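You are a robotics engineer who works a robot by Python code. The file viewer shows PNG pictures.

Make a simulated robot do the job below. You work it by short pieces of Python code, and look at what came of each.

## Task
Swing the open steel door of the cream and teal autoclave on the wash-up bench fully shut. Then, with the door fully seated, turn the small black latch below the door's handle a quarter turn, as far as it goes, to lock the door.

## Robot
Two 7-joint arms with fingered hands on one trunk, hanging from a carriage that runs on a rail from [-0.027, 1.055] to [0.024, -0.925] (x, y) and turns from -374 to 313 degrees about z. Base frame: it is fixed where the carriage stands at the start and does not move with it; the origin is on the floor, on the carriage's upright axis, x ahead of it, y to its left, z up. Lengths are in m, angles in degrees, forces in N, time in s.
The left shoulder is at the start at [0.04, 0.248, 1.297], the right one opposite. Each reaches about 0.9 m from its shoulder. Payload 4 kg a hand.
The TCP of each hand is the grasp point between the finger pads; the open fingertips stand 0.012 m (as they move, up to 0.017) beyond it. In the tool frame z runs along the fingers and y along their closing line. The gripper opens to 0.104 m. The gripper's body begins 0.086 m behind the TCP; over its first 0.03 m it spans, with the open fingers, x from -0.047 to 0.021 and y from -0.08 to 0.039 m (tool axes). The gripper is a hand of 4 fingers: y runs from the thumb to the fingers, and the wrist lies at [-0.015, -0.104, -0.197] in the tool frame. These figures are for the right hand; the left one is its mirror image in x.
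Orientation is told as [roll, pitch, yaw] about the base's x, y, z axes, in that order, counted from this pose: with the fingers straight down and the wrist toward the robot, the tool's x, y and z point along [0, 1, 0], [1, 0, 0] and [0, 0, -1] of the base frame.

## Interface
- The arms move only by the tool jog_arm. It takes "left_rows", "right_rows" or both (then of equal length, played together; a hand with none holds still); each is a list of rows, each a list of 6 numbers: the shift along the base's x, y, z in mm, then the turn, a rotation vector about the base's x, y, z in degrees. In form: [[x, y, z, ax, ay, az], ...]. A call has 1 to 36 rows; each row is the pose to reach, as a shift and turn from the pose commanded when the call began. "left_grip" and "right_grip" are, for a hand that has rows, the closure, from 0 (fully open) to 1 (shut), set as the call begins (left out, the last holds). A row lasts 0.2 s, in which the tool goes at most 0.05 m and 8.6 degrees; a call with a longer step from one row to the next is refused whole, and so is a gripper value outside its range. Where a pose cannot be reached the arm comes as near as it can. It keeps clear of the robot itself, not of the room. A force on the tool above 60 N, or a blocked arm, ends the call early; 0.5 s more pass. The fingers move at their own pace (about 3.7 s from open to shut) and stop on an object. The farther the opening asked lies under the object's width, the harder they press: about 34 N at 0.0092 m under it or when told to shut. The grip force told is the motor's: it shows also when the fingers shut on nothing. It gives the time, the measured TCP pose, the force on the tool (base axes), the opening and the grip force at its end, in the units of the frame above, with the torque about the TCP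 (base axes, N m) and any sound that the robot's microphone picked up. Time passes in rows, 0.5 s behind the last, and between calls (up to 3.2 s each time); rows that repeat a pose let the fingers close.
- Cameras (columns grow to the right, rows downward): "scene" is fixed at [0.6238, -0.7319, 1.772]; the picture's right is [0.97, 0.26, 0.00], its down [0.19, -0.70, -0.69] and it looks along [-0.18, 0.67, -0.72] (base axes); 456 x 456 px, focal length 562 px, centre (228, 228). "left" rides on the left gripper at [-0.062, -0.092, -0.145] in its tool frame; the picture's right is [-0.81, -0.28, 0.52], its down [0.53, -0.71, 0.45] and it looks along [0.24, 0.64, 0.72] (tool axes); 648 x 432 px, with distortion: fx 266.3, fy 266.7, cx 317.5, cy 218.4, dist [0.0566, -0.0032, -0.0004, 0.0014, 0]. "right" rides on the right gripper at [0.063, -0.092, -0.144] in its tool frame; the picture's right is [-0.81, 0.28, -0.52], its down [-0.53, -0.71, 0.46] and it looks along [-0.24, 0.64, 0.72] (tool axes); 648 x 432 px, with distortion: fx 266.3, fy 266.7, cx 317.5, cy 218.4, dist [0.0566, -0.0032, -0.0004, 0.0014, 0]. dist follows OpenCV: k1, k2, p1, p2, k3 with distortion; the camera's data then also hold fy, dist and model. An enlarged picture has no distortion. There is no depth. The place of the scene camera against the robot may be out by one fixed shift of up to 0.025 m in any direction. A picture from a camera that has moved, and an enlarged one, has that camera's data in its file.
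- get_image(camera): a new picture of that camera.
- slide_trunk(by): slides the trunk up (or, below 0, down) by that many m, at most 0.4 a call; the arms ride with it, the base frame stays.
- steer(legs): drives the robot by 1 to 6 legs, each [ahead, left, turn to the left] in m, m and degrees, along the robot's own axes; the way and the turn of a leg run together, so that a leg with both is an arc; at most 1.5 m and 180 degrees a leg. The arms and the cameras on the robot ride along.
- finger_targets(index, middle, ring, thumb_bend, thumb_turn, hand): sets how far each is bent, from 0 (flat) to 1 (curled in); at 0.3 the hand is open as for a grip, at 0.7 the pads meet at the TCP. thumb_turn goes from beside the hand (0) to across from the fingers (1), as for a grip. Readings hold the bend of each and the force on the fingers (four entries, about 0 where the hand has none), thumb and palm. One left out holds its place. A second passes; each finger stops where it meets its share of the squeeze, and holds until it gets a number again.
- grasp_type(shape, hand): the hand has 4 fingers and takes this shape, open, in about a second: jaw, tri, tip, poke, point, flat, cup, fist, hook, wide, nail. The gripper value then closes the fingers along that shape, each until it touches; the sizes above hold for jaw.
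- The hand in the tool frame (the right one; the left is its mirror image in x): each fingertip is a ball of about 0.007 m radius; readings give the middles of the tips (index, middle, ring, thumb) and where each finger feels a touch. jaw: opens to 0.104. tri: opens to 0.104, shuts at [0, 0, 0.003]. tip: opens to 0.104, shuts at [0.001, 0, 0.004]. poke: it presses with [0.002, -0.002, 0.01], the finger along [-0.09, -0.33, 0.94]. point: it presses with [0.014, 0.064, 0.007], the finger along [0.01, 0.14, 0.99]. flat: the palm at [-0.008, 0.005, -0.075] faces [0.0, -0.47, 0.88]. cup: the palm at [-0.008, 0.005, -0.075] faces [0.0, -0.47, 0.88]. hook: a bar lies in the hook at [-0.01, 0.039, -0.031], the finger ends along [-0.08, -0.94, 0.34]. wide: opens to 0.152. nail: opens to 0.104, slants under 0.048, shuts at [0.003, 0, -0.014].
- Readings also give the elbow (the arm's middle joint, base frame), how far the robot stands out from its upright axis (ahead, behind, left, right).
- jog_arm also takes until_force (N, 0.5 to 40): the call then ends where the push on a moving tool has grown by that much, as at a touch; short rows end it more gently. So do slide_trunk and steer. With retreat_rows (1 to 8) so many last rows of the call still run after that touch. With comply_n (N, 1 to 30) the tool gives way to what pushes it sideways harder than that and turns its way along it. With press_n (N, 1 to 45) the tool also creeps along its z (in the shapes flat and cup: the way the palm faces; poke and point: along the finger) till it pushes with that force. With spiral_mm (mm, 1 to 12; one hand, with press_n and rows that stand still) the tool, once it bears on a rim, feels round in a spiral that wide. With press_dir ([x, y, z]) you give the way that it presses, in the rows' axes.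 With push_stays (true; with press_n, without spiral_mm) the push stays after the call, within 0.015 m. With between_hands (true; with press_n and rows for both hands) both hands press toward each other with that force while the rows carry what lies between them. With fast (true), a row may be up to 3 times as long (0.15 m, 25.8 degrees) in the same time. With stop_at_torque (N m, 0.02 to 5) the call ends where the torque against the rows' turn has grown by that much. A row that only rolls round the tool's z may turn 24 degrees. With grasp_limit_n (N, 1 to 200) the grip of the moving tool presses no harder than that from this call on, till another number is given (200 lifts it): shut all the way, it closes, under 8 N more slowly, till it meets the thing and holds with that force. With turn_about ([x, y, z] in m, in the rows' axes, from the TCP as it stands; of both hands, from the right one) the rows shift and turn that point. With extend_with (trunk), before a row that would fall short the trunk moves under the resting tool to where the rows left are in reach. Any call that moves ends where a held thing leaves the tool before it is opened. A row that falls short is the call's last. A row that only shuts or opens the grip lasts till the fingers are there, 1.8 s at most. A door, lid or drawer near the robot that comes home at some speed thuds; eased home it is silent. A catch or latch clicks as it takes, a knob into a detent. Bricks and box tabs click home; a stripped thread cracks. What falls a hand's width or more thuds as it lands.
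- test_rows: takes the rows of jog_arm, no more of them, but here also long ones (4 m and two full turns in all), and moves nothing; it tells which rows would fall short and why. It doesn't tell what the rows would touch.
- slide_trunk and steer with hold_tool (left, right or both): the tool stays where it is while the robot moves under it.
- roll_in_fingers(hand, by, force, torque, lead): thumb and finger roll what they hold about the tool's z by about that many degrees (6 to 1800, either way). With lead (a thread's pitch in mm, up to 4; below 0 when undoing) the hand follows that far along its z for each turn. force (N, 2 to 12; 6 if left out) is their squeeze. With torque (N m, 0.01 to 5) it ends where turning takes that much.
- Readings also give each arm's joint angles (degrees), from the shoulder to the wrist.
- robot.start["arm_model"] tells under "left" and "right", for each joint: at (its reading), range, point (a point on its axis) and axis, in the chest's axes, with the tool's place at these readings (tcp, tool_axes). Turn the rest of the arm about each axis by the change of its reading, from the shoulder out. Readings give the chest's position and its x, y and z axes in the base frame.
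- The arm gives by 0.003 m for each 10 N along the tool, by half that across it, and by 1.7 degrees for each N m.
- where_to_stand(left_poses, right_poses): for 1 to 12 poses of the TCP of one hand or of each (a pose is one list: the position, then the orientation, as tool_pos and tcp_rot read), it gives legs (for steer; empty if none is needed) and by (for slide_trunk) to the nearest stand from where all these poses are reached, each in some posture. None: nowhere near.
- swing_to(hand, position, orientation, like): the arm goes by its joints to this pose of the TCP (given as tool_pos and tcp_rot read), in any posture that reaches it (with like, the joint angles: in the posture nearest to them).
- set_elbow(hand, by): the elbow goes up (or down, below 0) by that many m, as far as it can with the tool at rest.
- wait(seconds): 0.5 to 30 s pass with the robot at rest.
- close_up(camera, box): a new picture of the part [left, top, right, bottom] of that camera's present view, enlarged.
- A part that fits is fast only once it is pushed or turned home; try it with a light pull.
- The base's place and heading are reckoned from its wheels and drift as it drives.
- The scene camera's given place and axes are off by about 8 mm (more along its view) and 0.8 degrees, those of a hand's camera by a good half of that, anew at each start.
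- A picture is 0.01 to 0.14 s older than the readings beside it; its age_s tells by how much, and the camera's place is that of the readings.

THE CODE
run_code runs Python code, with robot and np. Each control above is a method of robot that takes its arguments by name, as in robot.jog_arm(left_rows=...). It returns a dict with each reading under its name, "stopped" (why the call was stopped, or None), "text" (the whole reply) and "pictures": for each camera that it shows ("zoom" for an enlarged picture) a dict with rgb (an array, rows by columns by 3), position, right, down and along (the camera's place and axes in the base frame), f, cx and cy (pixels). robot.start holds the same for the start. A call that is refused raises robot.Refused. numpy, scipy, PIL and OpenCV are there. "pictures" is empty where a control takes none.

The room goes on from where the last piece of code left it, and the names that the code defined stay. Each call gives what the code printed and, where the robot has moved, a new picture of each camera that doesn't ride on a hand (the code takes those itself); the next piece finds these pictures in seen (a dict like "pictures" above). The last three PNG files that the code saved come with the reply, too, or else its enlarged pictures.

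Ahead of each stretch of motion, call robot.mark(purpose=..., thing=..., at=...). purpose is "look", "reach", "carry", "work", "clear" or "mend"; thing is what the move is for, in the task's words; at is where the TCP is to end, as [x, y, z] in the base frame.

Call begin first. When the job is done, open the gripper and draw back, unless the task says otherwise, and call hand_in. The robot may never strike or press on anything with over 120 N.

Request:
begin()

```text
The code runs in /workdir/runs/start0.
t: 0.0
left_tool_pos: [0.6517, 0.0342, 1.3711]
left_tcp_rot: [0.0, -0.1, -0.1]
left_contact_force: [0.0, -0.2, 0.0]
left_ft_torque: [-0.03, -0.01, -0.01]
left_opening: 0.1037
left_gripper_force: 0.0
left_shape: jaw
left_bend: [0.3, 0.3, 0.3, 0.3, 0.97]
left_finger forces: [0.1, 0.0, 0.0, 0.0, 0.0, 0.0]
left_fingertips: [[-0.0054, 0.0586, 0.0029], [0.011, 0.0591, 0.0047], [0.0277, 0.0601, 0.0002], [-0.0001, -0.0594, 0.0029]]
left_joint angles: [93.5, 3.2, -43.5, 62.9, 38.3, -105.7, 37.5]
left_elbow: [0.3633, 0.247, 1.3363]
right_tool_pos: [0.4335, -0.4661, 1.2333]
right_tcp_rot: [0.0, 0.0, 0.0]
right_contact_force: [-0.6, 0.3, 0.0]
right_ft_torque: [0.02, -0.02, 0.01]
right_opening: 0.104
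right_gripper_force: 0.1
right_shape: jaw
right_bend: [0.3, 0.3, 0.3, 0.3, 0.97]
right_finger forces: [0.0, 0.1, 0.1, 0.1, 0.0, 0.0]
right_fingertips: [[0.0063, 0.0584, 0.0031], [-0.0113, 0.0591, 0.0045], [-0.0286, 0.0591, -0.0008], [-0.0008, -0.0589, 0.0017]]
right_joint angles: [40.8, 113.6, -29.6, 119.5, 100.5, -57.3, 19.4]
right_elbow: [-0.016, -0.5513, 1.4017]
trunk travel left (down, up): [-0.419, 0.344]
robot x, y, heading: [0.0008, -0.0021, 0.2]
stands out: [0.728, 0.094, 0.325, 0.626]
chest position: [0.0007, -0.0002, 1.2966]
chest axes: [[1.0, 0.0, 0.0], [0.0, 1.0, 0.0], [0.0, 0.0, 1.0]]
at 0 s; pictures: scene
```

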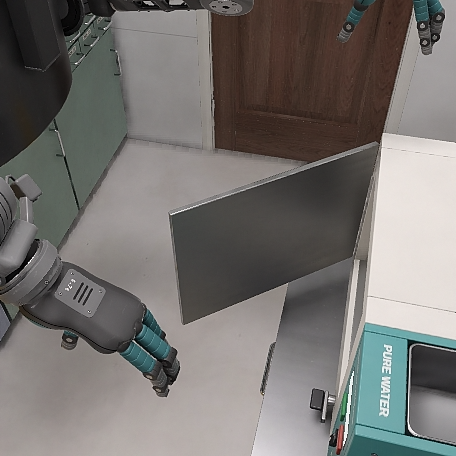

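```python
from PIL import Image
import json
print({k:v for k,v in robot.start.items() if k not in('pictures','text')})
P={}
def save(p,name,scale=1):
    im=Image.fromarray(np.asarray(p['rgb']).astype(np.uint8))
    if scale!=1: im=im.resize((int(im.width*scale),int(im.height*scale)),Image.LANCZOS)
    im.save(name)
for c in ['scene','left','right']:
    r=robot.get_image(camera=c)
    p=r['pictures'][c]; P[c]=p
    print(c,{k:v for k,v in p.items() if k!='rgb'})
    save(p,c+'0.png',2)
```

```text
{'stopped': None, 't': 0.0, 'left_tool_pos': [0.6517, 0.0342, 1.3711], 'left_tcp_rot': [0.0, -0.1, -0.1], 'left_contact_force': [0.0, -0.2, 0.0], 'left_ft_torque': [-0.03, -0.01, -0.01], 'left_opening': 0.1037, 'left_gripper_force': 0.0, 'left_shape': 'jaw', 'left_bend': [0.3, 0.3, 0.3, 0.3, 0.97], 'left_finger forces': [0.1, 0.0, 0.0, 0.0, 0.0, 0.0], 'left_fingertips': [[-0.0054, 0.0586, 0.0029], [0.011, 0.0591, 0.0047], [0.0277, 0.0601, 0.0002], [-0.0001, -0.0594, 0.0029]], 'left_joint angles': [93.5, 3.2, -43.5, 62.9, 38.3, -105.7, 37.5], 'left_elbow': [0.3633, 0.247, 1.3363], 'right_tool_pos': [0.4335, -0.4661, 1.2333], 'right_tcp_rot': [0.0, 0.0, 0.0], 'right_contact_force': [-0.6, 0.3, 0.0], 'right_ft_torque': [0.02, -0.02, 0.01], 'right_opening': 0.104, 'right_gripper_force': 0.1, 'right_shape': 'jaw', 'right_bend': [0.3, 0.3, 0.3, 0.3, 0.97], 'right_finger forces': [0.0, 0.1, 0.1, 0.1, 0.0, 0.0], 'right_fingertips': [[0.0063, 0.0584, 0.0031], [-0.0113, 0.0591, 0.0045], [-0.0286, 0.0591, -0.0008], [-0.0008, -0.0589, 0.0017]], 'right_joint angles': [40.8, 113.6, -29.6, 119.5, 100.5, -57.3, 19.4], 'right_elbow': [-0.016, -0.5513, 1.4017], 'trunk travel left (down, up)': [-0.419, 0.344], 'robot x, y, heading': [0.0008, -0.0021, 0.2], 'stands out': [0.728, 0.094, 0.325, 0.626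], 'chest position': [0.0007, -0.0002, 1.2966], 'chest axes': [[1.0, 0.0, 0.0], [0.0, 1.0, 0.0], [0.0, 0.0, 1.0]], 'arm_model': {'left': {'at': [93.53, 3.17, -43.51, 62.94, 38.28, -105.66, 37.55], 'range': [[-66.0, 170.0], [-23.0, 147.0], [-147.0, 147.0], [2.0, 144.0], [-164.0, 164.0], [-115.0, 115.0], [-172.0, 172.0]], 'point': [[0.04, 0.1765, 0.0], [0.04, 0.2483, 0.0], [0.137, 0.2537, 0.006], [0.3632, 0.2451, 0.0423], [0.4409, 0.1902, 0.1097], [0.5479, 0.0499, 0.271], [0.5809, 0.0499, 0.2271]], 'axis': [[0.0, -1.0, 0.0], [-0.0616, 0.0, 0.9981], [-0.9966, -0.0553, -0.0615], [0.0825, -0.7241, -0.6847], [-0.4475, 0.587, -0.6747], [-0.4869, -0.7927, -0.3668], [-0.6015, -0.0002, 0.7989]], 'slides': [False, False, False, False, False, False, False], 'tcp': [0.6522, 0.0349, 0.0737], 'tool_axes': [[0.0, 1.0, 0.0003], [1.0, 0.0, -0.0004], [-0.0004, 0.0003, -1.0]]}, 'right': {'at': [40.79, 113.61, -29.6, 119.51, 100.52, -57.33, 19.36], 'range': [[-66.0, 170.0], [-23.0, 147.0], [-147.0, 147.0], [2.0, 144.0], [-164.0, 164.0], [-115.0, 115.0], [-172.0, 172.0]], 'point': [[0.04, -0.1765, 0.0], [0.04, -0.2483, 0.0], [0.0145, -0.3375, 0.0295], [-0.0156, -0.5517, 0.1053], [0.0998, -0.5478, 0.1221], [0.329, -0.4811, 0.1333], [0.3621, -0.4811, 0.0894]], 'axis': [[0.0, -1.0, 0.0], [-0.7571, 0.0, -0.6533], [-0.2617, -0.9163, 0.3032], [-0.1465, 0.3483, 0.9259], [0.9591, 0.2792, 0.0468], [0.2648, -0.9434, 0.1996], [0.6018, 0.0, -0.7987]], 'slides': [False, False, False, False, False, False, False], 'tcp': [0.4334, -0.4661, -0.0639], 'tool_axes': [[-0.0001, 1.0, -0.0001], [1.0, 0.0001, -0.0001], [-0.0001, -0.0001, -1.0]]}}}
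scene {'position': array([ 0.6238, -0.7319,  1.772 ]), 'right': array([0.9663, 0.2575, 0.    ]), 'down': array([ 0.1861, -0.6983, -0.6912]), 'along': array([-0.178 ,  0.6679, -0.7227]), 'f': 561.8, 'cx': 228.0, 'cy': 228.0, 'age_s': 0.016}
left {'position': array([ 0.5603, -0.028 ,  1.5149]), 'right': array([-0.2765, -0.8098, -0.5174]), 'down': array([-0.7134,  0.5337, -0.4541]), 'along': array([ 0.644 ,  0.2436, -0.7253]), 'f': 266.3, 'cx': 317.5, 'cy': 218.4, 'fy': 266.7, 'dist': array([ 0.0566, -0.0032, -0.0004,  0.0014,  0.    ]), 'model': 'radial', 'age_s': 0.037}
right {'position': array([ 0.3407, -0.4041,  1.3779]), 'right': array([ 0.2759, -0.8099,  0.5177]), 'down': array([-0.7122, -0.534 , -0.4558]), 'along': array([ 0.6455, -0.2429, -0.7241]), 'f': 266.3, 'cx': 317.5, 'cy': 218.4, 'fy': 266.7, 'dist': array([ 0.0566, -0.0032, -0.0004,  0.0014,  0.    ]), 'model': 'radial', 'age_s': 0.035}
at 0 s; pictures: scene0.png, left0.png, right0.png
```

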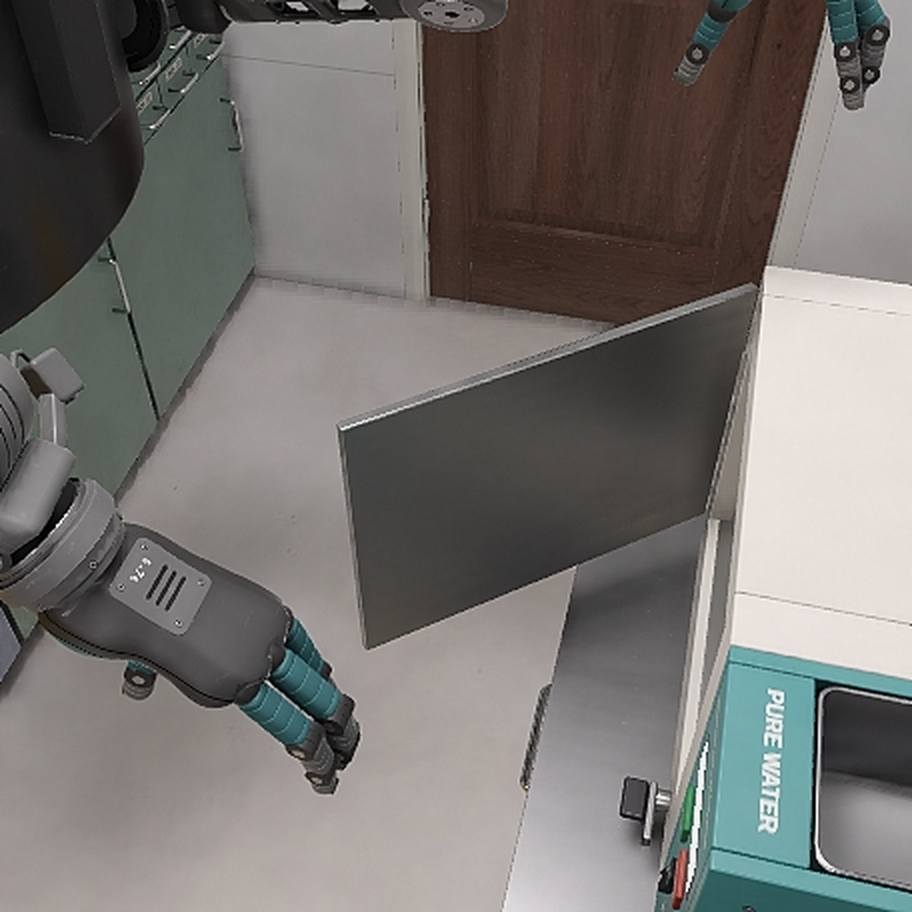

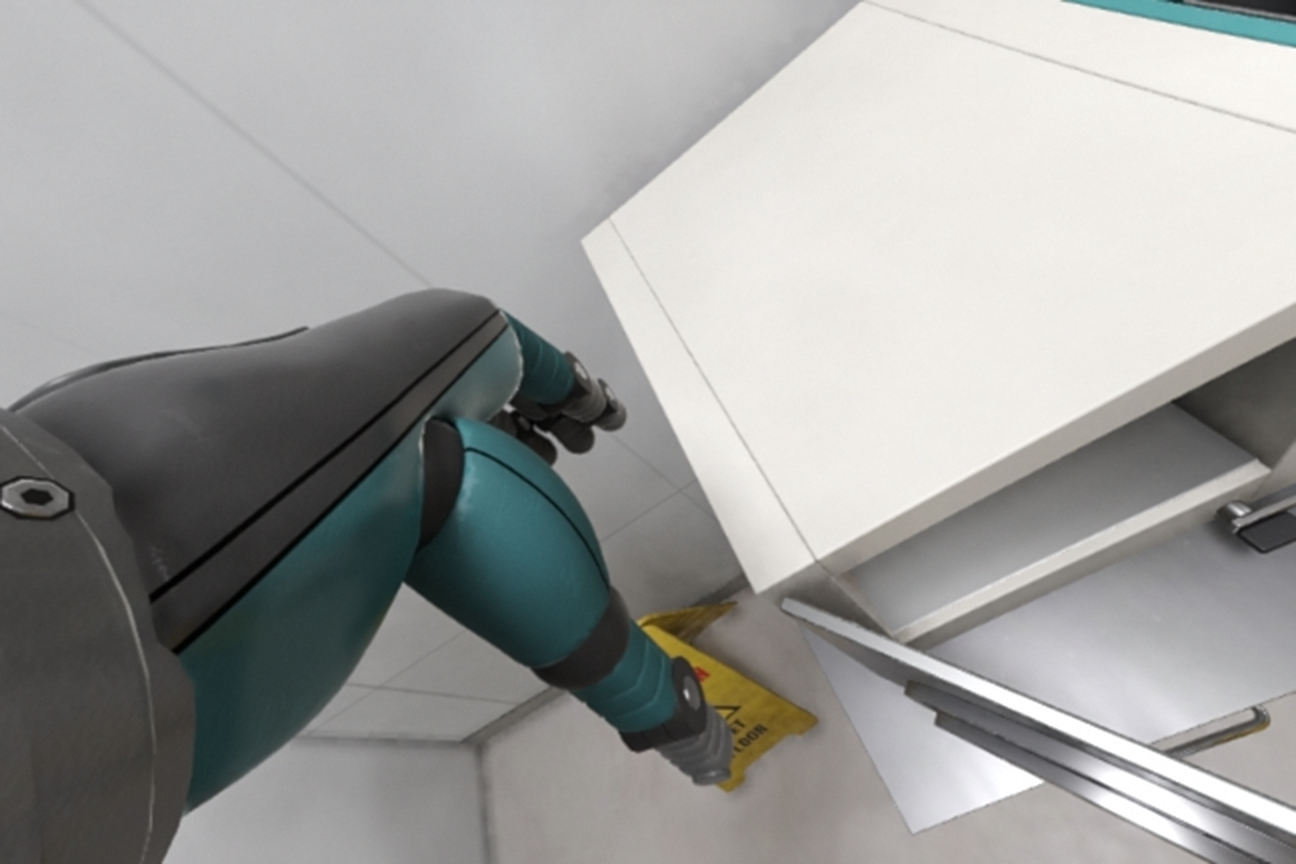

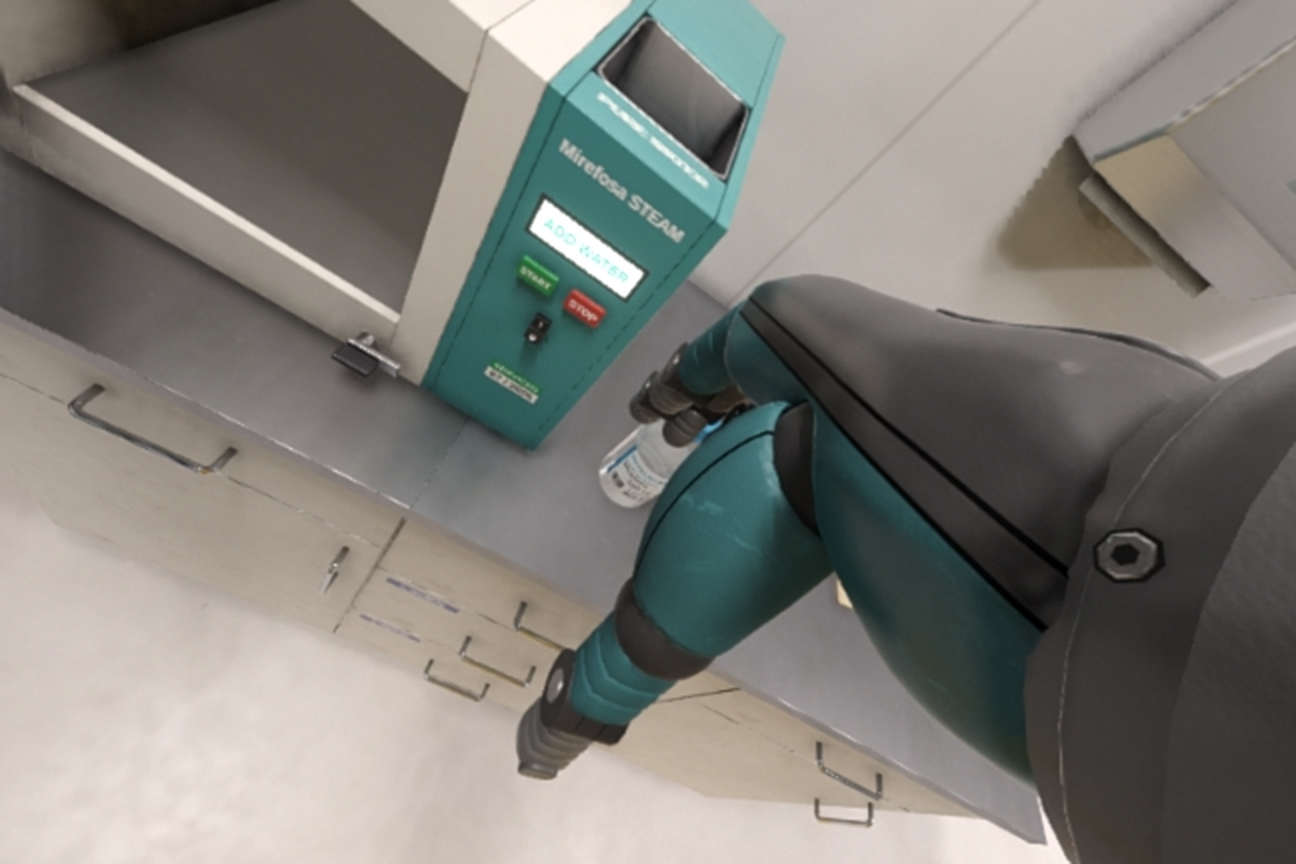

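```python
import cv2
Z={}
def zoom(cam,box,name):
    r=robot.close_up(camera=cam,box=box)
    p=r['pictures']['zoom']; Z[name]=p
    print(name,p['rgb'].shape,{k:v for k,v in p.items() if k!='rgb'})
    save(p,name+'.png')
    return p
zoom('scene',[290,365,366,441],'s_latch')
zoom('right',[140,145,230,205],'r_latch')
zoom('left',[558,220,648,290],'l_latch');
```

```text
s_latch (456, 456, 3) {'position': array([ 0.6238, -0.7319,  1.772 ]), 'right': array([0.9663, 0.2575, 0.    ]), 'down': array([ 0.1861, -0.6983, -0.6912]), 'along': array([-0.178 ,  0.6679, -0.7227]), 'f': 3370.9, 'cx': -372.0, 'cy': -822.0, 'age_s': 0.016}
r_latch (436, 648, 3) {'position': array([ 0.3407, -0.4041,  1.3779]), 'right': array([ 0.2759, -0.8099,  0.5177]), 'down': array([-0.7122, -0.534 , -0.4558]), 'along': array([ 0.6455, -0.2429, -0.7241]), 'f': 1950.4, 'cx': 1278.4, 'cy': 531.5, 'age_s': 0.035}
l_latch (436, 648, 3) {'position': array([ 0.5603, -0.028 ,  1.5149]), 'right': array([-0.2765, -0.8098, -0.5174]), 'down': array([-0.7134,  0.5337, -0.4541]), 'along': array([ 0.644 ,  0.2436, -0.7253]), 'f': 1738.8, 'cx': -1408.8, 'cy': -10.8, 'age_s': 0.037}
at 0 s; pictures: s_latch.png, r_latch.png, l_latch.png
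```

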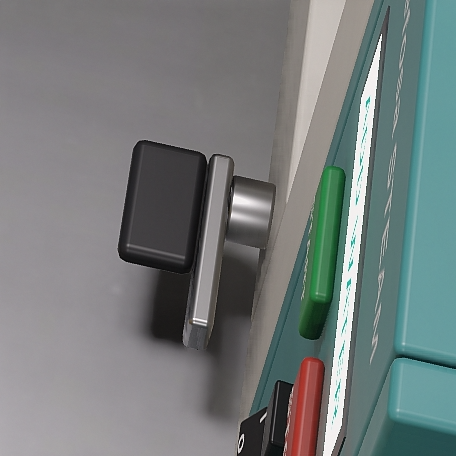

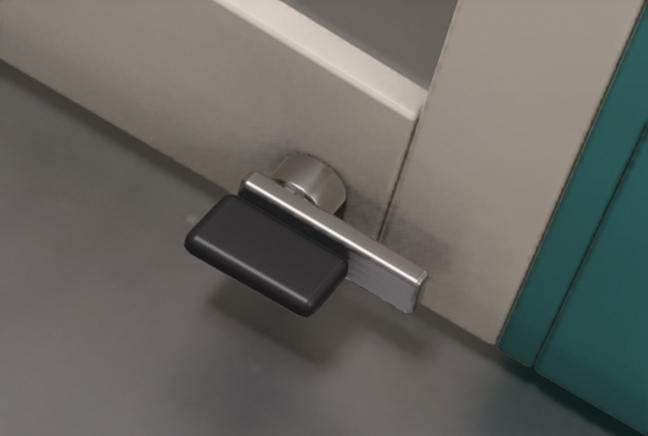

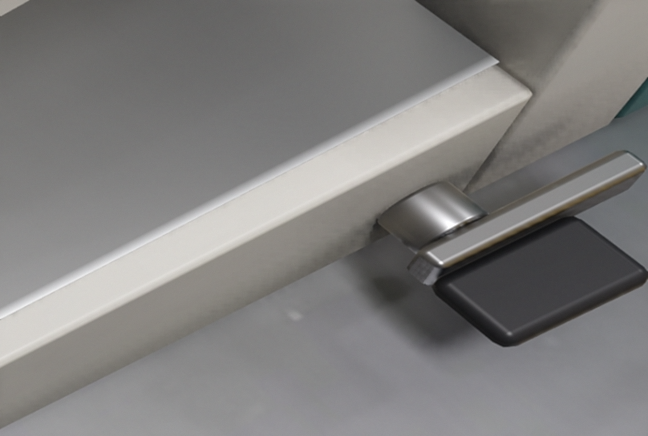

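```python
def ray(p,u,v):
    fy=p.get('fy',p['f'])
    if 'dist' in p:
        K=np.array([[p['f'],0,p['cx']],[0,fy,p['cy']],[0,0,1]])
        x,y=cv2.undistortPoints(np.array([[[u,v]]],float),K,np.array(p['dist'],float))[0,0]
    else: x,y=(u-p['cx'])/p['f'],(v-p['cy'])/fy
    d=np.array(p['right'])*x+np.array(p['down'])*y+np.array(p['along'])
    return np.array(p['position'],float),d/np.linalg.norm(d)
def tri(*rs):
    A=np.zeros((3,3));b=np.zeros(3)
    for o,d in rs:
        M=np.eye(3)-np.outer(d,d);A+=M;b+=M@o
    x=np.linalg.solve(A,b)
    return x.round(4),[round(float(np.linalg.norm(np.cross(x-o,d))),4) for o,d in rs]
def proj(p,X):
    d=np.array(X)-np.array(p['position']);x,y,z=d@p['right'],d@p['down'],d@p['along']
    if 'dist' in p:
        K=np.array([[p['f'],0,p['cx']],[0,p['fy'],p['cy']],[0,0,1]])
        return cv2.projectPoints(np.array([[x,y,z]]),np.zeros(3),np.zeros(3),K,np.array(p['dist'],float))[0].ravel()
    return np.array([p['cx']+p['f']*x/z,p['cy']+p['f']*y/z])
def plane(r,ax,val):
    o,d=r; return (o+d*(val-o[ax])/d[ax]).round(4)
S,L,R=P['scene'],P['left'],P['right']
sl,rl,ll=Z['s_latch'],Z['r_latch'],Z['l_latch']
print('wing outer left top',tri(ray(sl,138,144),ray(rl,192,236),ray(ll,508,338)))
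print('wing outer right top',tri(ray(sl,124,248),ray(rl,308,304),ray(ll,645,273)))
print('wing inner left top',tri(ray(sl,204,155),ray(rl,229,197),ray(ll,441,285)))
print('wing inner right top',tri(ray(sl,190,258),ray(rl,345,260),ray(ll,572,219)))
print('tongue end top',tri(ray(sl,201,322),ray(rl,423,277),ray(ll,632,158)))
print('tongue left top',tri(ray(sl,223,157),ray(rl,248,178),ray(ll,428,258)))
print('opening low right',tri(ray(rl,416,120),ray(ll,531,94)))
print('opening low left',tri(ray(R,15/2,88/2),ray(L,905/2,642/2),ray(S,710/2,518/2)))
print('top front left',tri(ray(S,765/2,267/2),ray(L,757/2,594/2)))
print('top front left seam',tri(ray(S,763/2,294/2),ray(L,817/2,561/2)))
print('top front right seam',tri(ray(S,735/2,592/2),ray(R,488/2,31/2)))
print('top front teal',tri(ray(S,730/2,646/2),ray(R,549/2,82/2)))
print('door hinge top',tri(ray(S,753/2,286/2),ray(L,785/2,603/2)))
```

```text
wing outer left top (array([ 0.6427, -0.2609,  0.9116]), [0.0025, 0.0047, 0.0039])
wing outer right top (array([ 0.6434, -0.2924,  0.9118]), [0.0028, 0.005, 0.0039])
wing inner left top (array([ 0.6598, -0.2599,  0.9111]), [0.0036, 0.0053, 0.0038])
wing inner right top (array([ 0.6607, -0.2914,  0.9124]), [0.0033, 0.005, 0.0037])
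tongue end top (array([ 0.6664, -0.3098,  0.9159]), [0.0027, 0.0048, 0.0038])
tongue left top (array([ 0.6652, -0.2612,  0.9151]), [0.0032, 0.0054, 0.0042])
opening low right (array([ 0.6815, -0.2919,  0.9496]), [0.0039, 0.0039])
opening low left (array([ 0.6738, -0.0026,  0.9578]), [0.0069, 0.0048, 0.0063])
top front left (array([0.6726, 0.0364, 1.2267]), [0.0021, 0.0021])
top front left seam (array([ 6.7320e-01, -9.0000e-04,  1.2278e+00]), [0.0025, 0.0025])
top front right seam (array([ 0.6819, -0.288 ,  1.2152]), [0.0024, 0.0024])
top front teal (array([ 0.6825, -0.3281,  1.2153]), [0.002, 0.002])
door hinge top (array([0.6662, 0.0272, 1.2134]), [0.0022, 0.0022])
at 0 s; pictures: none, as the robot has not moved
```

```python
zoom('left',[430,290,648,432],'l_door')
zoom('scene',[150,190,300,340],'s_edge')
zoom('scene',[280,120,430,270],'s_hinge');
```

```text
l_door (436, 648, 3) {'position': array([ 0.5603, -0.028 ,  1.5149]), 'right': array([-0.2765, -0.8098, -0.5174]), 'down': array([-0.7134,  0.5337, -0.4541]), 'along': array([ 0.644 ,  0.2436, -0.7253]), 'f': 840.0, 'cx': -330.0, 'cy': -210.1, 'age_s': 0.037}
s_edge (456, 456, 3) {'position': array([ 0.6238, -0.7319,  1.772 ]), 'right': array([0.9663, 0.2575, 0.    ]), 'down': array([ 0.1861, -0.6983, -0.6912]), 'along': array([-0.178 ,  0.6679, -0.7227]), 'f': 1707.9, 'cx': 237.1, 'cy': 115.5, 'age_s': 0.016}
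s_hinge (456, 456, 3) {'position': array([ 0.6238, -0.7319,  1.772 ]), 'right': array([0.9663, 0.2575, 0.    ]), 'down': array([ 0.1861, -0.6983, -0.6912]), 'along': array([-0.178 ,  0.6679, -0.7227]), 'f': 1707.9, 'cx': -158.1, 'cy': 328.3, 'age_s': 0.016}
at 0 s; pictures: l_door.png, s_edge.png, s_hinge.png
```

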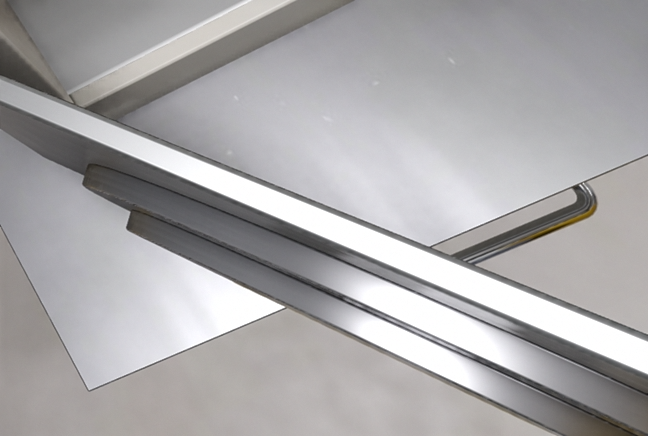

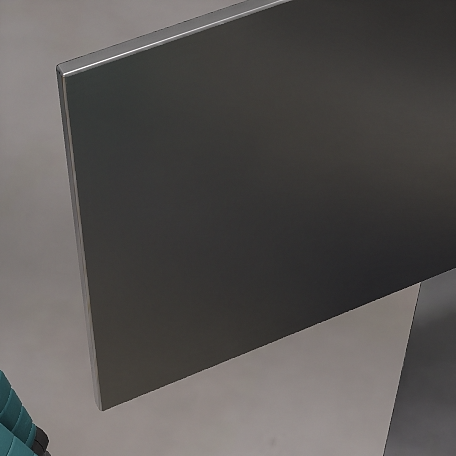

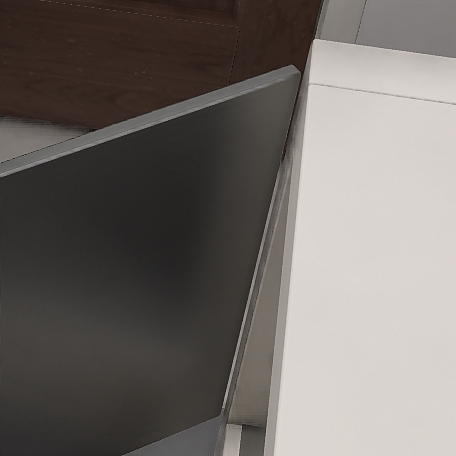

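```python
se,sh=Z['s_edge'],Z['s_hinge']
for z in (1.20,1.21,1.22):
    a=plane(ray(se,65,76),2,z); b=plane(ray(sh,298,73),2,z)
    print(z,a,b,np.linalg.norm(a-b),np.degrees(np.arctan2(b[0]-a[0],b[1]-a[1])))
    print('  bottoms',tri(ray(se,103,410),(a,np.array([0,0,1.]))),tri(ray(sh,221,414),(b,np.array([0,0,1.]))))
from scipy.spatial.transform import Rotation as Rot
R0=np.array([[0,1,0],[1,0,0],[0,0,-1.]]).T
def Rtool(rpy): return Rot.from_euler('xyz',rpy,degrees=True).as_matrix()@R0
def rpy_of(Rm): return Rot.from_matrix(Rm@R0.T).as_euler('xyz',degrees=True)
st=robot.start
for h in('left','right'):
    for t in st[h+'_fingertips']:
        X=np.array(st[h+'_tool_pos'])+Rtool(st[h+'_tcp_rot'])@np.array(t)
        print(h,X.round(4),proj(S,X).round(1),proj(P[h],X).round(1))
zoom('scene',[325,0,455,130],'s_lh')
zoom('scene',[55,290,195,430],'s_rh');
```

```text
1.2 [ 0.3974 -0.1992  1.2   ] [0.672  0.0448 1.2   ] 0.3673433815927545 48.37682296914729
  bottoms (array([ 0.3984, -0.1988,  0.9201]), [0.0011, 0.0011]) (array([0.6737, 0.0447, 0.9197]), [0.0017, 0.0017])
1.21 [ 0.4014 -0.2086  1.21  ] [0.6712 0.0312 1.21  ] 0.36096548311438315 48.369097012736056
  bottoms (array([ 0.4024, -0.2082,  0.9351]), [0.0011, 0.0011]) (array([0.6728, 0.0311, 0.9346]), [0.0016, 0.0016])
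1.22 [ 0.4054 -0.2179  1.22  ] [0.6704 0.0177 1.22  ] 0.35458759143545904 48.36109312590153
  bottoms (array([ 0.4063, -0.2175,  0.95  ]), [0.001, 0.001]) (array([0.672 , 0.0176, 0.9494]), [0.0016, 0.0016])
left [0.7103 0.0287 1.3683] [428.1  59. ] [303.3 205.9]
left [0.7108 0.0451 1.3665] [428.4  54.4] [288.7 217.2]
left [0.7118 0.0618 1.371 ] [430.2  45.9] [269.7 224.5]
left [0.5923 0.0342 1.3681] [343.8  46.3] [349.5 365.2]
right [ 0.4919 -0.4598  1.2302] [174.  378.6] [330.2 205.4]
right [ 0.4926 -0.4774  1.2288] [169.3 394.2] [346.2 217.1]
right [ 0.4926 -0.4947  1.2341] [163.3 407. ] [366.1 225.2]
right [ 0.3746 -0.4669  1.2316] [ 69.6 358.5] [288.3 362.4]
s_lh (456, 456, 3) {'position': array([ 0.6238, -0.7319,  1.772 ]), 'right': array([0.9663, 0.2575, 0.    ]), 'down': array([ 0.1861, -0.6983, -0.6912]), 'along': array([-0.178 ,  0.6679, -0.7227]), 'f': 1970.7, 'cx': -340.2, 'cy': 799.8, 'age_s': 0.016}
s_rh (456, 456, 3) {'position': array([ 0.6238, -0.7319,  1.772 ]), 'right': array([0.9663, 0.2575, 0.    ]), 'down': array([ 0.1861, -0.6983, -0.6912]), 'along': array([-0.178 ,  0.6679, -0.7227]), 'f': 1829.9, 'cx': 563.5, 'cy': -201.9, 'age_s': 0.016}
at 0 s; pictures: s_lh.png, s_rh.png
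```

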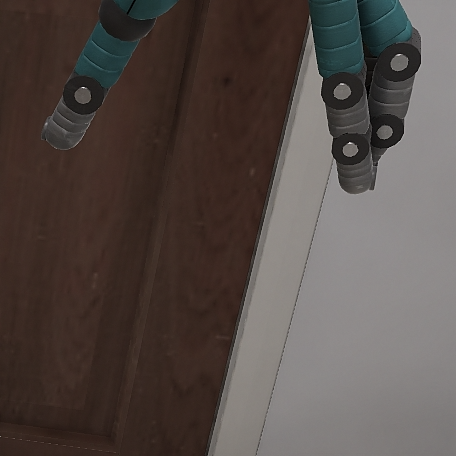

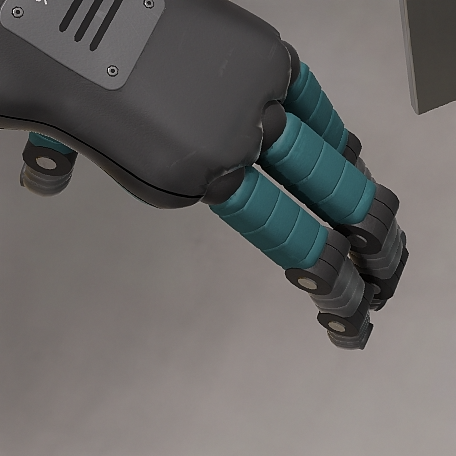

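```python
zoom('right',[150,130,330,250],'r_low')
zoom('right',[200,0,400,133],'r_top')
zoom('scene',[316,280,456,456],'s_top');
```

```text
r_low (436, 648, 3) {'position': array([ 0.3407, -0.4041,  1.3779]), 'right': array([ 0.2759, -0.8099,  0.5177]), 'down': array([-0.7122, -0.534 , -0.4558]), 'along': array([ 0.6455, -0.2429, -0.7241]), 'f': 974.6, 'cx': 601.8, 'cy': 320.9, 'age_s': 0.035}
r_top (436, 648, 3) {'position': array([ 0.3407, -0.4041,  1.3779]), 'right': array([ 0.2759, -0.8099,  0.5177]), 'down': array([-0.7122, -0.534 , -0.4558]), 'along': array([ 0.6455, -0.2429, -0.7241]), 'f': 874.5, 'cx': 380.4, 'cy': 696.3, 'age_s': 0.035}
s_top (456, 456, 3) {'position': array([ 0.6238, -0.7319,  1.772 ]), 'right': array([0.9663, 0.2575, 0.    ]), 'down': array([ 0.1861, -0.6983, -0.6912]), 'along': array([-0.178 ,  0.6679, -0.7227]), 'f': 1455.6, 'cx': -134.7, 'cy': -134.7, 'age_s': 0.016}
at 0 s; pictures: r_low.png, r_top.png, s_top.png
```

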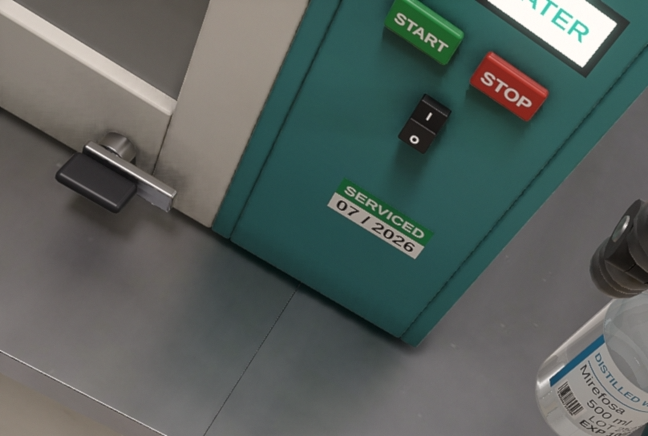

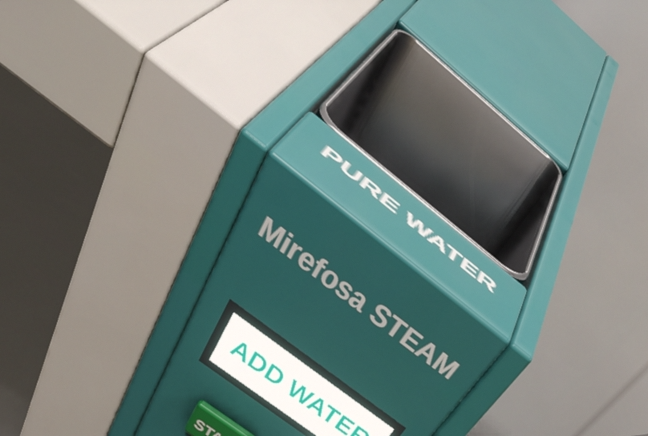

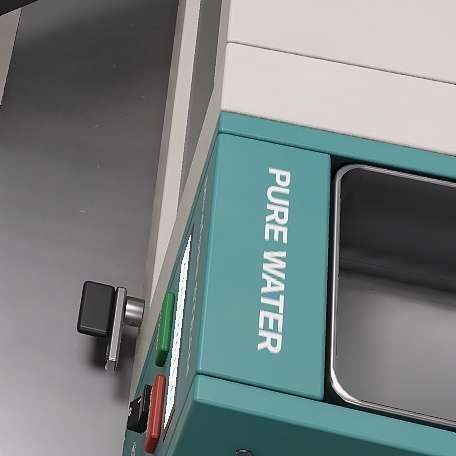

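```python
zoom('left',[360,255,480,335],'l_hinge')
zoom('right',[0,0,120,80],'r_left')
zoom('scene',[230,250,370,456],'s_bench');
```

```text
l_hinge (436, 648, 3) {'position': array([ 0.5603, -0.028 ,  1.5149]), 'right': array([-0.2765, -0.8098, -0.5174]), 'down': array([-0.7134,  0.5337, -0.4541]), 'along': array([ 0.644 ,  0.2436, -0.7253]), 'f': 1465.2, 'cx': -228.4, 'cy': -197.0, 'age_s': 0.037}
r_left (436, 648, 3) {'position': array([ 0.3407, -0.4041,  1.3779]), 'right': array([ 0.2759, -0.8099,  0.5177]), 'down': array([-0.7122, -0.534 , -0.4558]), 'along': array([ 0.6455, -0.2429, -0.7241]), 'f': 1494.7, 'cx': 1680.9, 'cy': 1157.8, 'age_s': 0.035}
s_bench (456, 456, 3) {'position': array([ 0.6238, -0.7319,  1.772 ]), 'right': array([0.9663, 0.2575, 0.    ]), 'down': array([ 0.1861, -0.6983, -0.6912]), 'along': array([-0.178 ,  0.6679, -0.7227]), 'f': 1243.6, 'cx': 68.6, 'cy': -48.7, 'age_s': 0.016}
at 0 s; pictures: l_hinge.png, r_left.png, s_bench.png
```

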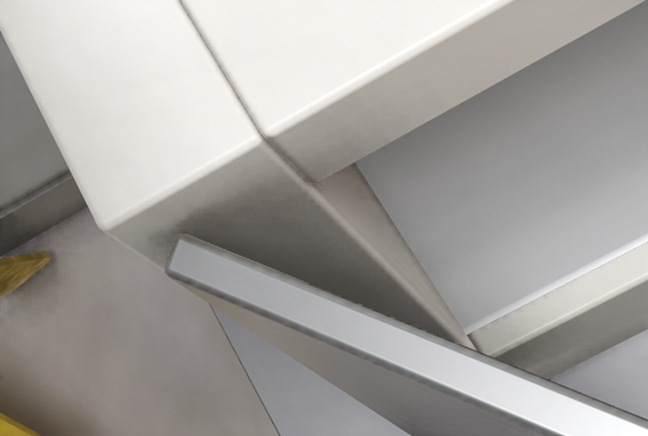

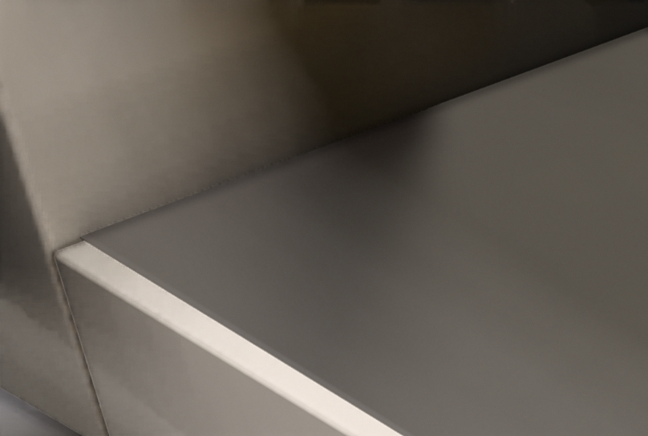

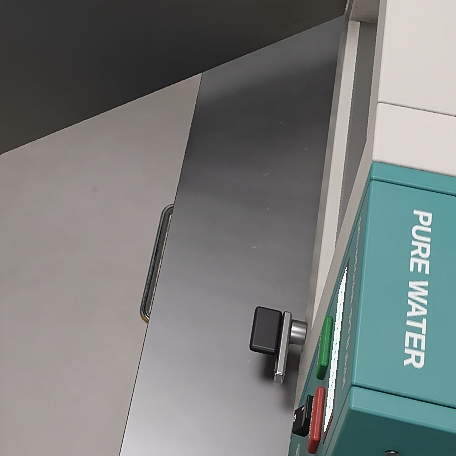

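```python
from scipy.optimize import least_squares
camof=lambda n:{'s':'scene','l':'left','r':'right'}[n[0]]
Z['s0']=S;Z['l0']=L;Z['r0']=R
par=dict(X0=.673,psi=.025,ztop=1.22,zsill=.95,zbot=.88,zlin=1.18,bL0=.036,bL1=0,bR1=-.29,bR0=-.33,aB=-.11,zB=.87,
 hb=.025,ha=-.005,th=.85,dl=.355,dt=.008,dz1=1.21,dz0=.94,wa0=-.04,wa1=-.02,wb0=-.26,wb1=-.292,wz=.912,e1=-.05,e2=-.4,e3=.05,e4=-.2,e5=-.25,e6=-.4,ta=-.015,tb0=-.26,tb1=-.31,tz=.916)
def W(q,a,b,z):
    c,s=np.cos(q['psi']),np.sin(q['psi']);return np.array([q['X0']+c*a-s*b,s*a+c*b,z])
def D(q,l,t,z,th=None):
    th=q['th'] if th is None else th
    return W(q,q['ha']-l*np.sin(th)-t*np.cos(th),q['hb']-l*np.cos(th)+t*np.sin(th),z)
obs=[
(lambda q:W(q,0,q['bL0'],q['ztop']),[('s_hinge',313,39),('l_hinge',103,230)]),
(lambda q:W(q,0,q['bL1'],q['ztop']),[('s_hinge',308,84),('l_hinge',266,137)]),
(lambda q:W(q,0,q['bR1'],q['ztop']),[('s_top',227,42),('r_top',146,53)]),
(lambda q:W(q,0,q['bR0'],q['ztop']),[('s_top',221,111),('r_top',240,130)]),
(lambda q:W(q,0,q['bL1'],q['zsill']),[('l_hinge',489,360),('r_left',55,254),('s_bench',349,21)]),
(lambda q:W(q,0,q['bR1'],q['zsill']),[('r_latch',416,120),('l_latch',531,94)]),
(lambda q:W(q,0,q['bL1'],q['zlin']),[('l_hinge',316,182)]),
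(lambda q:W(q,0,q['bR1'],q['zlin']),[('r_top',113,148)]),
(lambda q:W(q,0,q['bR0'],q['zbot']),[('r_latch',497,346)]),
(lambda q:D(q,0,0,q['dz1']),[('s_hinge',299,73),('l_hinge',184,236)]),
(lambda q:D(q,0,q['dt'],q['dz1']),[('s_hinge',292,65),('l_hinge',167,272)]),
(lambda q:D(q,0,0,q['dz0']),[('s_hinge',221,414)]),
(lambda q:D(q,q['dl'],0,q['dz1']),[('s_edge',64,76)]),
(lambda q:D(q,q['dl'],q['dt'],q['dz1']),[('s_edge',57,66)]),
(lambda q:D(q,q['dl'],0,q['dz0']),[('s_edge',103,410)]),
(lambda q:W(q,q['wa0'],q['wb0'],q['wz']),[('s_latch',138,144),('r_latch',192,236),('l_latch',508,338)]),
(lambda q:W(q,q['wa0'],q['wb1'],q['wz']),[('s_latch',124,248),('r_latch',308,304),('l_latch',645,273)]),
(lambda q:W(q,q['wa1'],q['wb0'],q['wz']),[('s_latch',204,155),('r_latch',229,197),('l_latch',441,285)]),
(lambda q:W(q,q['wa1'],q['wb1'],q['wz']),[('s_latch',190,258),('r_latch',345,260),('l_latch',572,219)]),
(lambda q:W(q,q['ta'],q['tb1'],q['tz']),[('s_latch',201,322),('r_latch',423,277),('l_latch',632,158)]),
(lambda q:W(q,q['ta'],q['tb0'],q['tz']),[('s_latch',223,157),('r_latch',248,178),('l_latch',428,258)]),
(lambda q:W(q,q['aB'],q['e1'],q['zB']),[('s_bench',202,73)]),
(lambda q:W(q,q['aB'],q['e2'],q['zB']),[('s_bench',120,455)]),
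(lambda q:W(q,q['aB'],q['e3'],q['zB']),[('l_door',88,391)]),
(lambda q:W(q,q['aB'],q['e4'],q['zB']),[('l_door',647,155)]),
(lambda q:W(q,q['aB'],q['e5'],q['zB']),[('r_low',0,350)]),
(lambda q:W(q,q['aB'],q['e6'],q['zB']),[('r_low',163,435)]),
(lambda q:np.array([0.5923,0.0342,1.3681]),[('s_lh',62,132)]),
(lambda q:np.array([0.7103,0.0287,1.3683]),[('s_lh',355,177)]),
(lambda q:np.array([0.4926,-0.4947,1.2341]),[('s_rh',349,331)]),
(lambda q:np.array([0.3746,-0.4669,1.2316]),[('s_rh',45,176)]),
]
def projc(p,X,c):
    M=np.array([p['right'],p['down'],p['along']])
    v=Rot.from_rotvec(c[3:]).apply(M@(X-np.array(p['position']))-c[:3])
    return proj(p,np.array(p['position'])+M.T@v)
def fit():
    keys=list(par)
    def unpack(x): return dict(zip(keys,x[18:])),{'scene':x[:6],'left':x[6:12],'right':x[12:18]}
    def res(x):
        q,C=unpack(x);r=[]
        for fn,os_ in obs:
            X=fn(q)
            for n,u,v in os_:
                r+=list((projc(Z[n],X,C[camof(n)])-[u,v])/Z[n]['f']/0.0015)
        r+=list(C['scene'][:3]/.017)+list(C['scene'][3:]/np.radians(.6))
        for h in('left','right'): r+=list(C[h][:3]/.004)+list(C[h][3:]/np.radians(.35))
        return np.array(r)
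    s=least_squares(res,np.r_[np.zeros(18),list(par.values())],x_scale=.01)
    q,C=unpack(s.x);sd=np.sqrt(np.diag(np.linalg.pinv(s.jac.T@s.jac)))[18:]
    print('rms',np.sqrt(np.mean(s.fun**2)),'max',abs(s.fun).max())
    print({k:(round(float(v),4),round(float(e),4)) for (k,v),e in zip(q.items(),sd)})
    print({k:(v[:3].round(4),np.degrees(v[3:]).round(2)) for k,v in C.items()})
    return q,C,s
q,C,sol=fit()
print('wing centre',W(q,(q['wa0']+q['wa1'])/2,(q['wb0']+q['wb1'])/2,q['wz']),'door edge',D(q,q['dl'],0,1.2),'hinge',D(q,0,0,1.2))
```

```text
rms 0.4352125006809198 max 1.1623149920128788
{'X0': (0.6809, 0.0011), 'psi': (0.0246, 0.0027), 'ztop': (1.2073, 0.0026), 'zsill': (0.9344, 0.0042), 'zbot': (0.8629, 0.005), 'zlin': (1.1695, 0.0028), 'bL0': (0.0454, 0.0037), 'bL1': (0.0045, 0.0035), 'bR1': (-0.2954, 0.0021), 'bR0': (-0.3358, 0.002), 'aB': (-0.1204, 0.001), 'zB': (0.8493, 0.0051), 'hb': (0.0333, 0.0037), 'ha': (-0.0038, 0.0007), 'th': (0.8713, 0.0049), 'dl': (0.3682, 0.0021), 'dt': (0.0085, 0.0006), 'dz1': (1.1921, 0.0031), 'dz0': (0.9102, 0.0051), 'wa0': (-0.039, 0.0006), 'wa1': (-0.0215, 0.0006), 'wb0': (-0.2634, 0.0022), 'wb1': (-0.2959, 0.0021), 'wz': (0.8926, 0.0044), 'e1': (-0.0164, 0.0044), 'e2': (-0.3817, 0.0024), 'e3': (0.0964, 0.0043), 'e4': (-0.2215, 0.0027), 'e5': (-0.2891, 0.0023), 'e6': (-0.378, 0.002), 'ta': (-0.0159, 0.0006), 'tb0': (-0.2646, 0.0023), 'tb1': (-0.3146, 0.0021), 'tz': (0.8965, 0.0044)}
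{'scene': (array([ 0.0079,  0.0117, -0.007 ]), array([0.16, 0.5 , 0.01])), 'left': (array([-0.0032, -0.0008, -0.0006]), array([ 0.19,  0.3 , -0.33])), 'right': (array([0.0026, 0.0029, 0.0046]), array([ 0.26, -0.23, -0.12]))}
wing centre [ 0.65751077 -0.28027509  0.89259249] door edge [ 0.40047569 -0.21074106  1.2       ] hinge [0.67629085 0.03317449 1.2       ]
at 0 s; pictures: none, as the robot has not moved
```

```python
psi=q['psi']
AX=np.array([np.cos(psi),np.sin(psi),0]);BX=np.array([-np.sin(psi),np.cos(psi),0]);UP=np.array([0,0,1.])
def row(p0,Rm0,p1,Rm1):
    return list((np.array(p1)-p0)*1000)+list(Rot.from_matrix(Rm1@Rm0.T).as_rotvec(degrees=True))
def pose(r,h): return np.array(r[h+'_tool_pos']),Rtool(r[h+'_tcp_rot'])
def rv(ax,deg): return Rot.from_rotvec(np.array(ax,float)*np.radians(deg)).as_matrix()
last=robot.start
pR,RR=pose(last,'right');pL,RL=pose(last,'left')
wc=W(q,-.032,-.2797,.889)
RB=Rtool([0,-68,1.4])
rows=[row(pR,RR,wc-AX*.12+UP*.05,RB),row(pR,RR,wc,RB)]+[row(pR,RR,wc,rv(-AX,a)@RB) for a in(30,60,95)]
print(robot.test_rows(right_rows=rows)['text'])
def fk(h,ang,chest=np.array([0.0007,-0.0002,1.2966])):
    m=robot.start['arm_model'][h];Rm=np.eye(3);t=np.zeros(3);pts=[]
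    for a,a0,p,ax in zip(ang,m['at'],m['point'],m['axis']):
        p=np.array(p);pts.append(Rm@p+t+chest);Rj=rv(np.array(ax)/np.linalg.norm(ax),a-a0)
        t=t+Rm@(p-Rj@p);Rm=Rm@Rj
    return Rm@np.array(m['tcp'])+t+chest,Rm@np.array(m['tool_axes']).T,np.array(pts)
def ik(h,p,Rm,a0):
    m=robot.start['arm_model'][h];lo,hi=np.array(m['range']).T
    def f(a):
        x,M,_=fk(h,a);return np.r_[(x-p)*1000,Rot.from_matrix(M@Rm.T).as_rotvec(degrees=True)*3,(a-a0)*.02]
    s=least_squares(f,np.clip(a0,lo+.1,hi-.1),bounds=(lo,hi));return s.x,np.linalg.norm(s.fun[:6])
from scipy.spatial.transform import Slerp
def follow(h,a,poses,n=6):
    p0,M0,_=fk(h,a)
    for p,M in poses:
        sl_=Slerp([0,1],Rot.from_matrix([M0,M]))
        for s in np.linspace(0,1,n+1)[1:]: a,e=ik(h,p0+(p-p0)*s,sl_(s).as_matrix(),np.array(a))
        pts=fk(h,a)[2];print(np.round(a),round(e,2),'elbow',pts[3].round(3),'wrist',pts[5].round(3));p0,M0=p,M
follow('right',last['right_joint angles'],[(wc-AX*.12+UP*.05,RB),(wc,RB)]+[(wc,rv(-AX,a)@RB) for a in(30,60,95)])
print('left')
ps=[(D(q,.23,.16,1.2),Rtool([0,-45,-40]))]+[(D(q,.23,.04,1.1,np.radians(t)),Rtool([0,-45,-15-t*.55])) for t in(50,25,0)]
for p,M in ps: print(p.round(3))
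follow('left',last['left_joint angles'],ps)
print(robot.test_rows(left_rows=[row(pL,RL,p,M) for p,M in ps])['text'])
```

```text
every row is in reach
right fingertips at the last pose, as now bent (base frame): [[0.679, -0.228, 0.878], [0.68, -0.226, 0.895], [0.676, -0.223, 0.912], [0.637, -0.336, 0.894]]
[ 39.  60. -93. 102. -76. -75. 137.] 0.01 elbow [ 0.156 -0.516  1.149] wrist [ 0.314 -0.304  0.916]
[ 44.  42. -92.  71. -76. -66. 149.] 0.0 elbow [ 0.22  -0.444  1.107] wrist [ 0.434 -0.301  0.866]
[ 47.  44. -96.  73. -80. -62. 123.] 0.0 elbow [ 0.224 -0.453  1.121] wrist [ 0.434 -0.31   0.877]
[ 50.  46. -99.  76. -80. -55.  95.] 0.0 elbow [ 0.227 -0.461  1.135] wrist [ 0.435 -0.313  0.891]
[  54.   47. -103.   80.  -73.  -47.   57.] 0.0 elbow [ 0.232 -0.466  1.147] wrist [ 0.434 -0.307  0.906]
left
[3.98e-01 1.00e-03 1.20e+00]
[ 0.477 -0.089  1.1  ]
[ 0.548 -0.162  1.1  ]
[ 0.642 -0.198  1.1  ]
[ 39.  45. -47. 144.  24. -51.  42.] 35.04 elbow [0.213 0.461 1.12 ] wrist [0.291 0.153 1.273]
[ 34.  29. -60. 125.  -3. -43.  46.] 0.0 elbow [0.218 0.383 1.058] wrist [0.33  0.066 1.166]
[ 36.   7. -60. 105. -20. -53.  51.] 0.0 elbow [0.244 0.261 1.042] wrist [ 0.368 -0.046  1.166]
[ 43. -10. -57.  78. -32. -54.  60.] 0.0 elbow [0.27  0.168 1.079] wrist [ 0.44  -0.128  1.166]
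left hand would fall short: row 1, 2 (row 1: joint 4 at its end (1 is at the shoulder); short by 0.053 m and 10.0 degrees; another posture of the arm reaches the last pose; with extend_with the robot looks for a place from which the rows are in reach)
left fingertips at the last pose, as now bent (base frame): [[0.683, -0.214, 1.138], [0.688, -0.198, 1.138], [0.691, -0.181, 1.142], [0.603, -0.187, 1.056]]
at 0 s; pictures: scene
```

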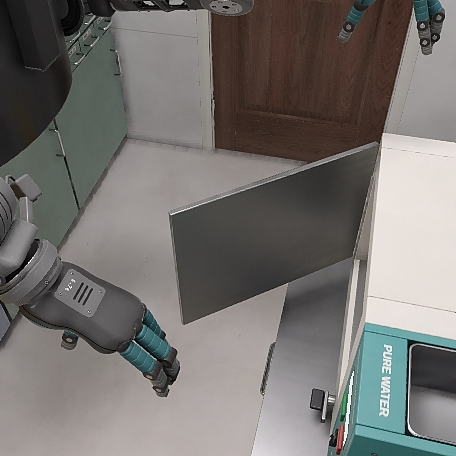

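```python
from math import comb
def bez(pts,s):
    n=len(pts)-1;return sum(comb(n,i)*s**i*(1-s)**(n-i)*np.array(p,float) for i,p in enumerate(pts))
def ease(n):
    t=np.arange(1,n+1)/n;return 0.25*t+0.75*(3*t**2-2*t**3)
def path(p0,M0,ctrl,M1,n):
    sl_=Slerp([0,1],Rot.from_matrix([M0,M1]))
    return [(bez([p0]+ctrl,s),sl_(min(s,1)).as_matrix()) for s in ease(n)]
def rows_of(p0,M0,ps): return [[float(v) for v in row(p0,M0,p,M)] for p,M in ps]
def show(r,h):
    print('stopped',r['stopped'],'t',r.get('t'))
    for k in r:
        if k.startswith(h+'_') or k in('sound','chest position'): print(' ',k,r[k])
def doorco(X,th=None):
    th=q['th'] if th is None else th
    o=D(q,0,0,0,th);return np.array([(X-o)@(D(q,1,0,0,th)-o),(X-o)@(D(q,0,1,0,th)-o),X[2]])
tL=D(q,.20,.10,1.12);ML=Rtool([0,-55,-47])
psL=path(pL,RL,[D(q,.14,.12,1.33),tL],ML,16)
for p,M in psL[::2]: print(doorco(p).round(3),doorco(p+M@[0,.07,.01]).round(3))
follow('left',last['left_joint angles'],psL[3::4])
print(tL,robot.test_rows(left_rows=rows_of(pL,RL,psL))['text'])
```

```text
[0.024 0.022 1.369] [-0.028 -0.026  1.361]
[0.045 0.039 1.359] [-0.003 -0.012  1.357]
[0.075 0.061 1.34 ] [0.033 0.005 1.346]
[0.108 0.081 1.308] [0.074 0.022 1.326]
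[0.14  0.095 1.265] [0.114 0.036 1.294]
[0.166 0.102 1.215] [0.15  0.045 1.254]
[0.185 0.103 1.166] [0.177 0.05  1.213]
[0.197 0.101 1.13 ] [0.194 0.052 1.181]
[  82.   12.  -41.   92.   39. -105.   42.] 0.0 elbow [0.362 0.296 1.272] wrist [0.467 0.076 1.527]
[ 60.  24. -39. 125.  34. -88.  44.] 0.0 elbow [0.316 0.364 1.166] wrist [0.367 0.117 1.412]
[ 32.  37. -43. 138.  16. -51.  40.] 0.0 elbow [0.205 0.427 1.079] wrist [0.321 0.143 1.253]
[ 17.  39. -45. 132.   2. -23.  37.] 0.0 elbow [0.141 0.435 1.049] wrist [0.32  0.148 1.148]
[ 0.46022539 -0.02440776  1.12      ] every row is in reach
left fingertips at the last pose, as now bent (base frame): [[0.481, -0.054, 1.165], [0.494, -0.043, 1.165], [0.505, -0.03, 1.169], [0.439, 0.0, 1.07]]
at 0 s; pictures: scene
```

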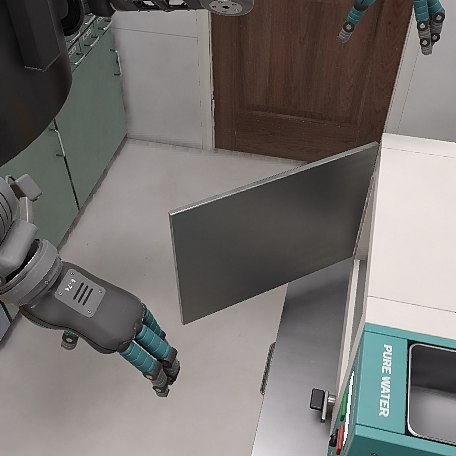

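```python
robot.mark(purpose='reach',thing='steel door of the autoclave',at=[float(v) for v in tL])
last=robot.jog_arm(left_rows=rows_of(pL,RL,psL),left_grip=1.0)
cmdL=psL[-1]
show(last,'left');print(last['pictures'].keys())
L1=robot.get_image(camera='left')['pictures']['left'];Z['l1']=L1;save(L1,'l1.png',2)
```

```text
stopped None t 3.7
  left_tool_pos [0.46, -0.0223, 1.1185]
  left_tcp_rot [-0.2, -55.0, -46.8]
  left_contact_force [-0.9, 0.8, 0.8]
  left_ft_torque [0.01, 0.0, 0.01]
  left_opening 0.0001
  left_gripper_force 3.4
  left_shape jaw
  left_bend [0.7, 0.71, 0.71, 0.7, 1.0]
  left_finger forces [0.1, 0.1, 0.0, 0.0, 0.0, 0.0]
  left_fingertips [[-0.006, 0.0037, 0.0041], [0.0105, 0.0038, 0.0042], [0.0273, 0.004, -0.0001], [-0.0002, -0.0096, 0.0031]]
  left_joint angles [20.5, 41.5, -47.8, 131.9, -3.4, -22.7, 45.8]
  left_elbow [0.1489, 0.4478, 1.0626]
  chest position [0.0008, -0.0001, 1.2961]
dict_keys([])
at 4 s; pictures: scene, l1.png
```

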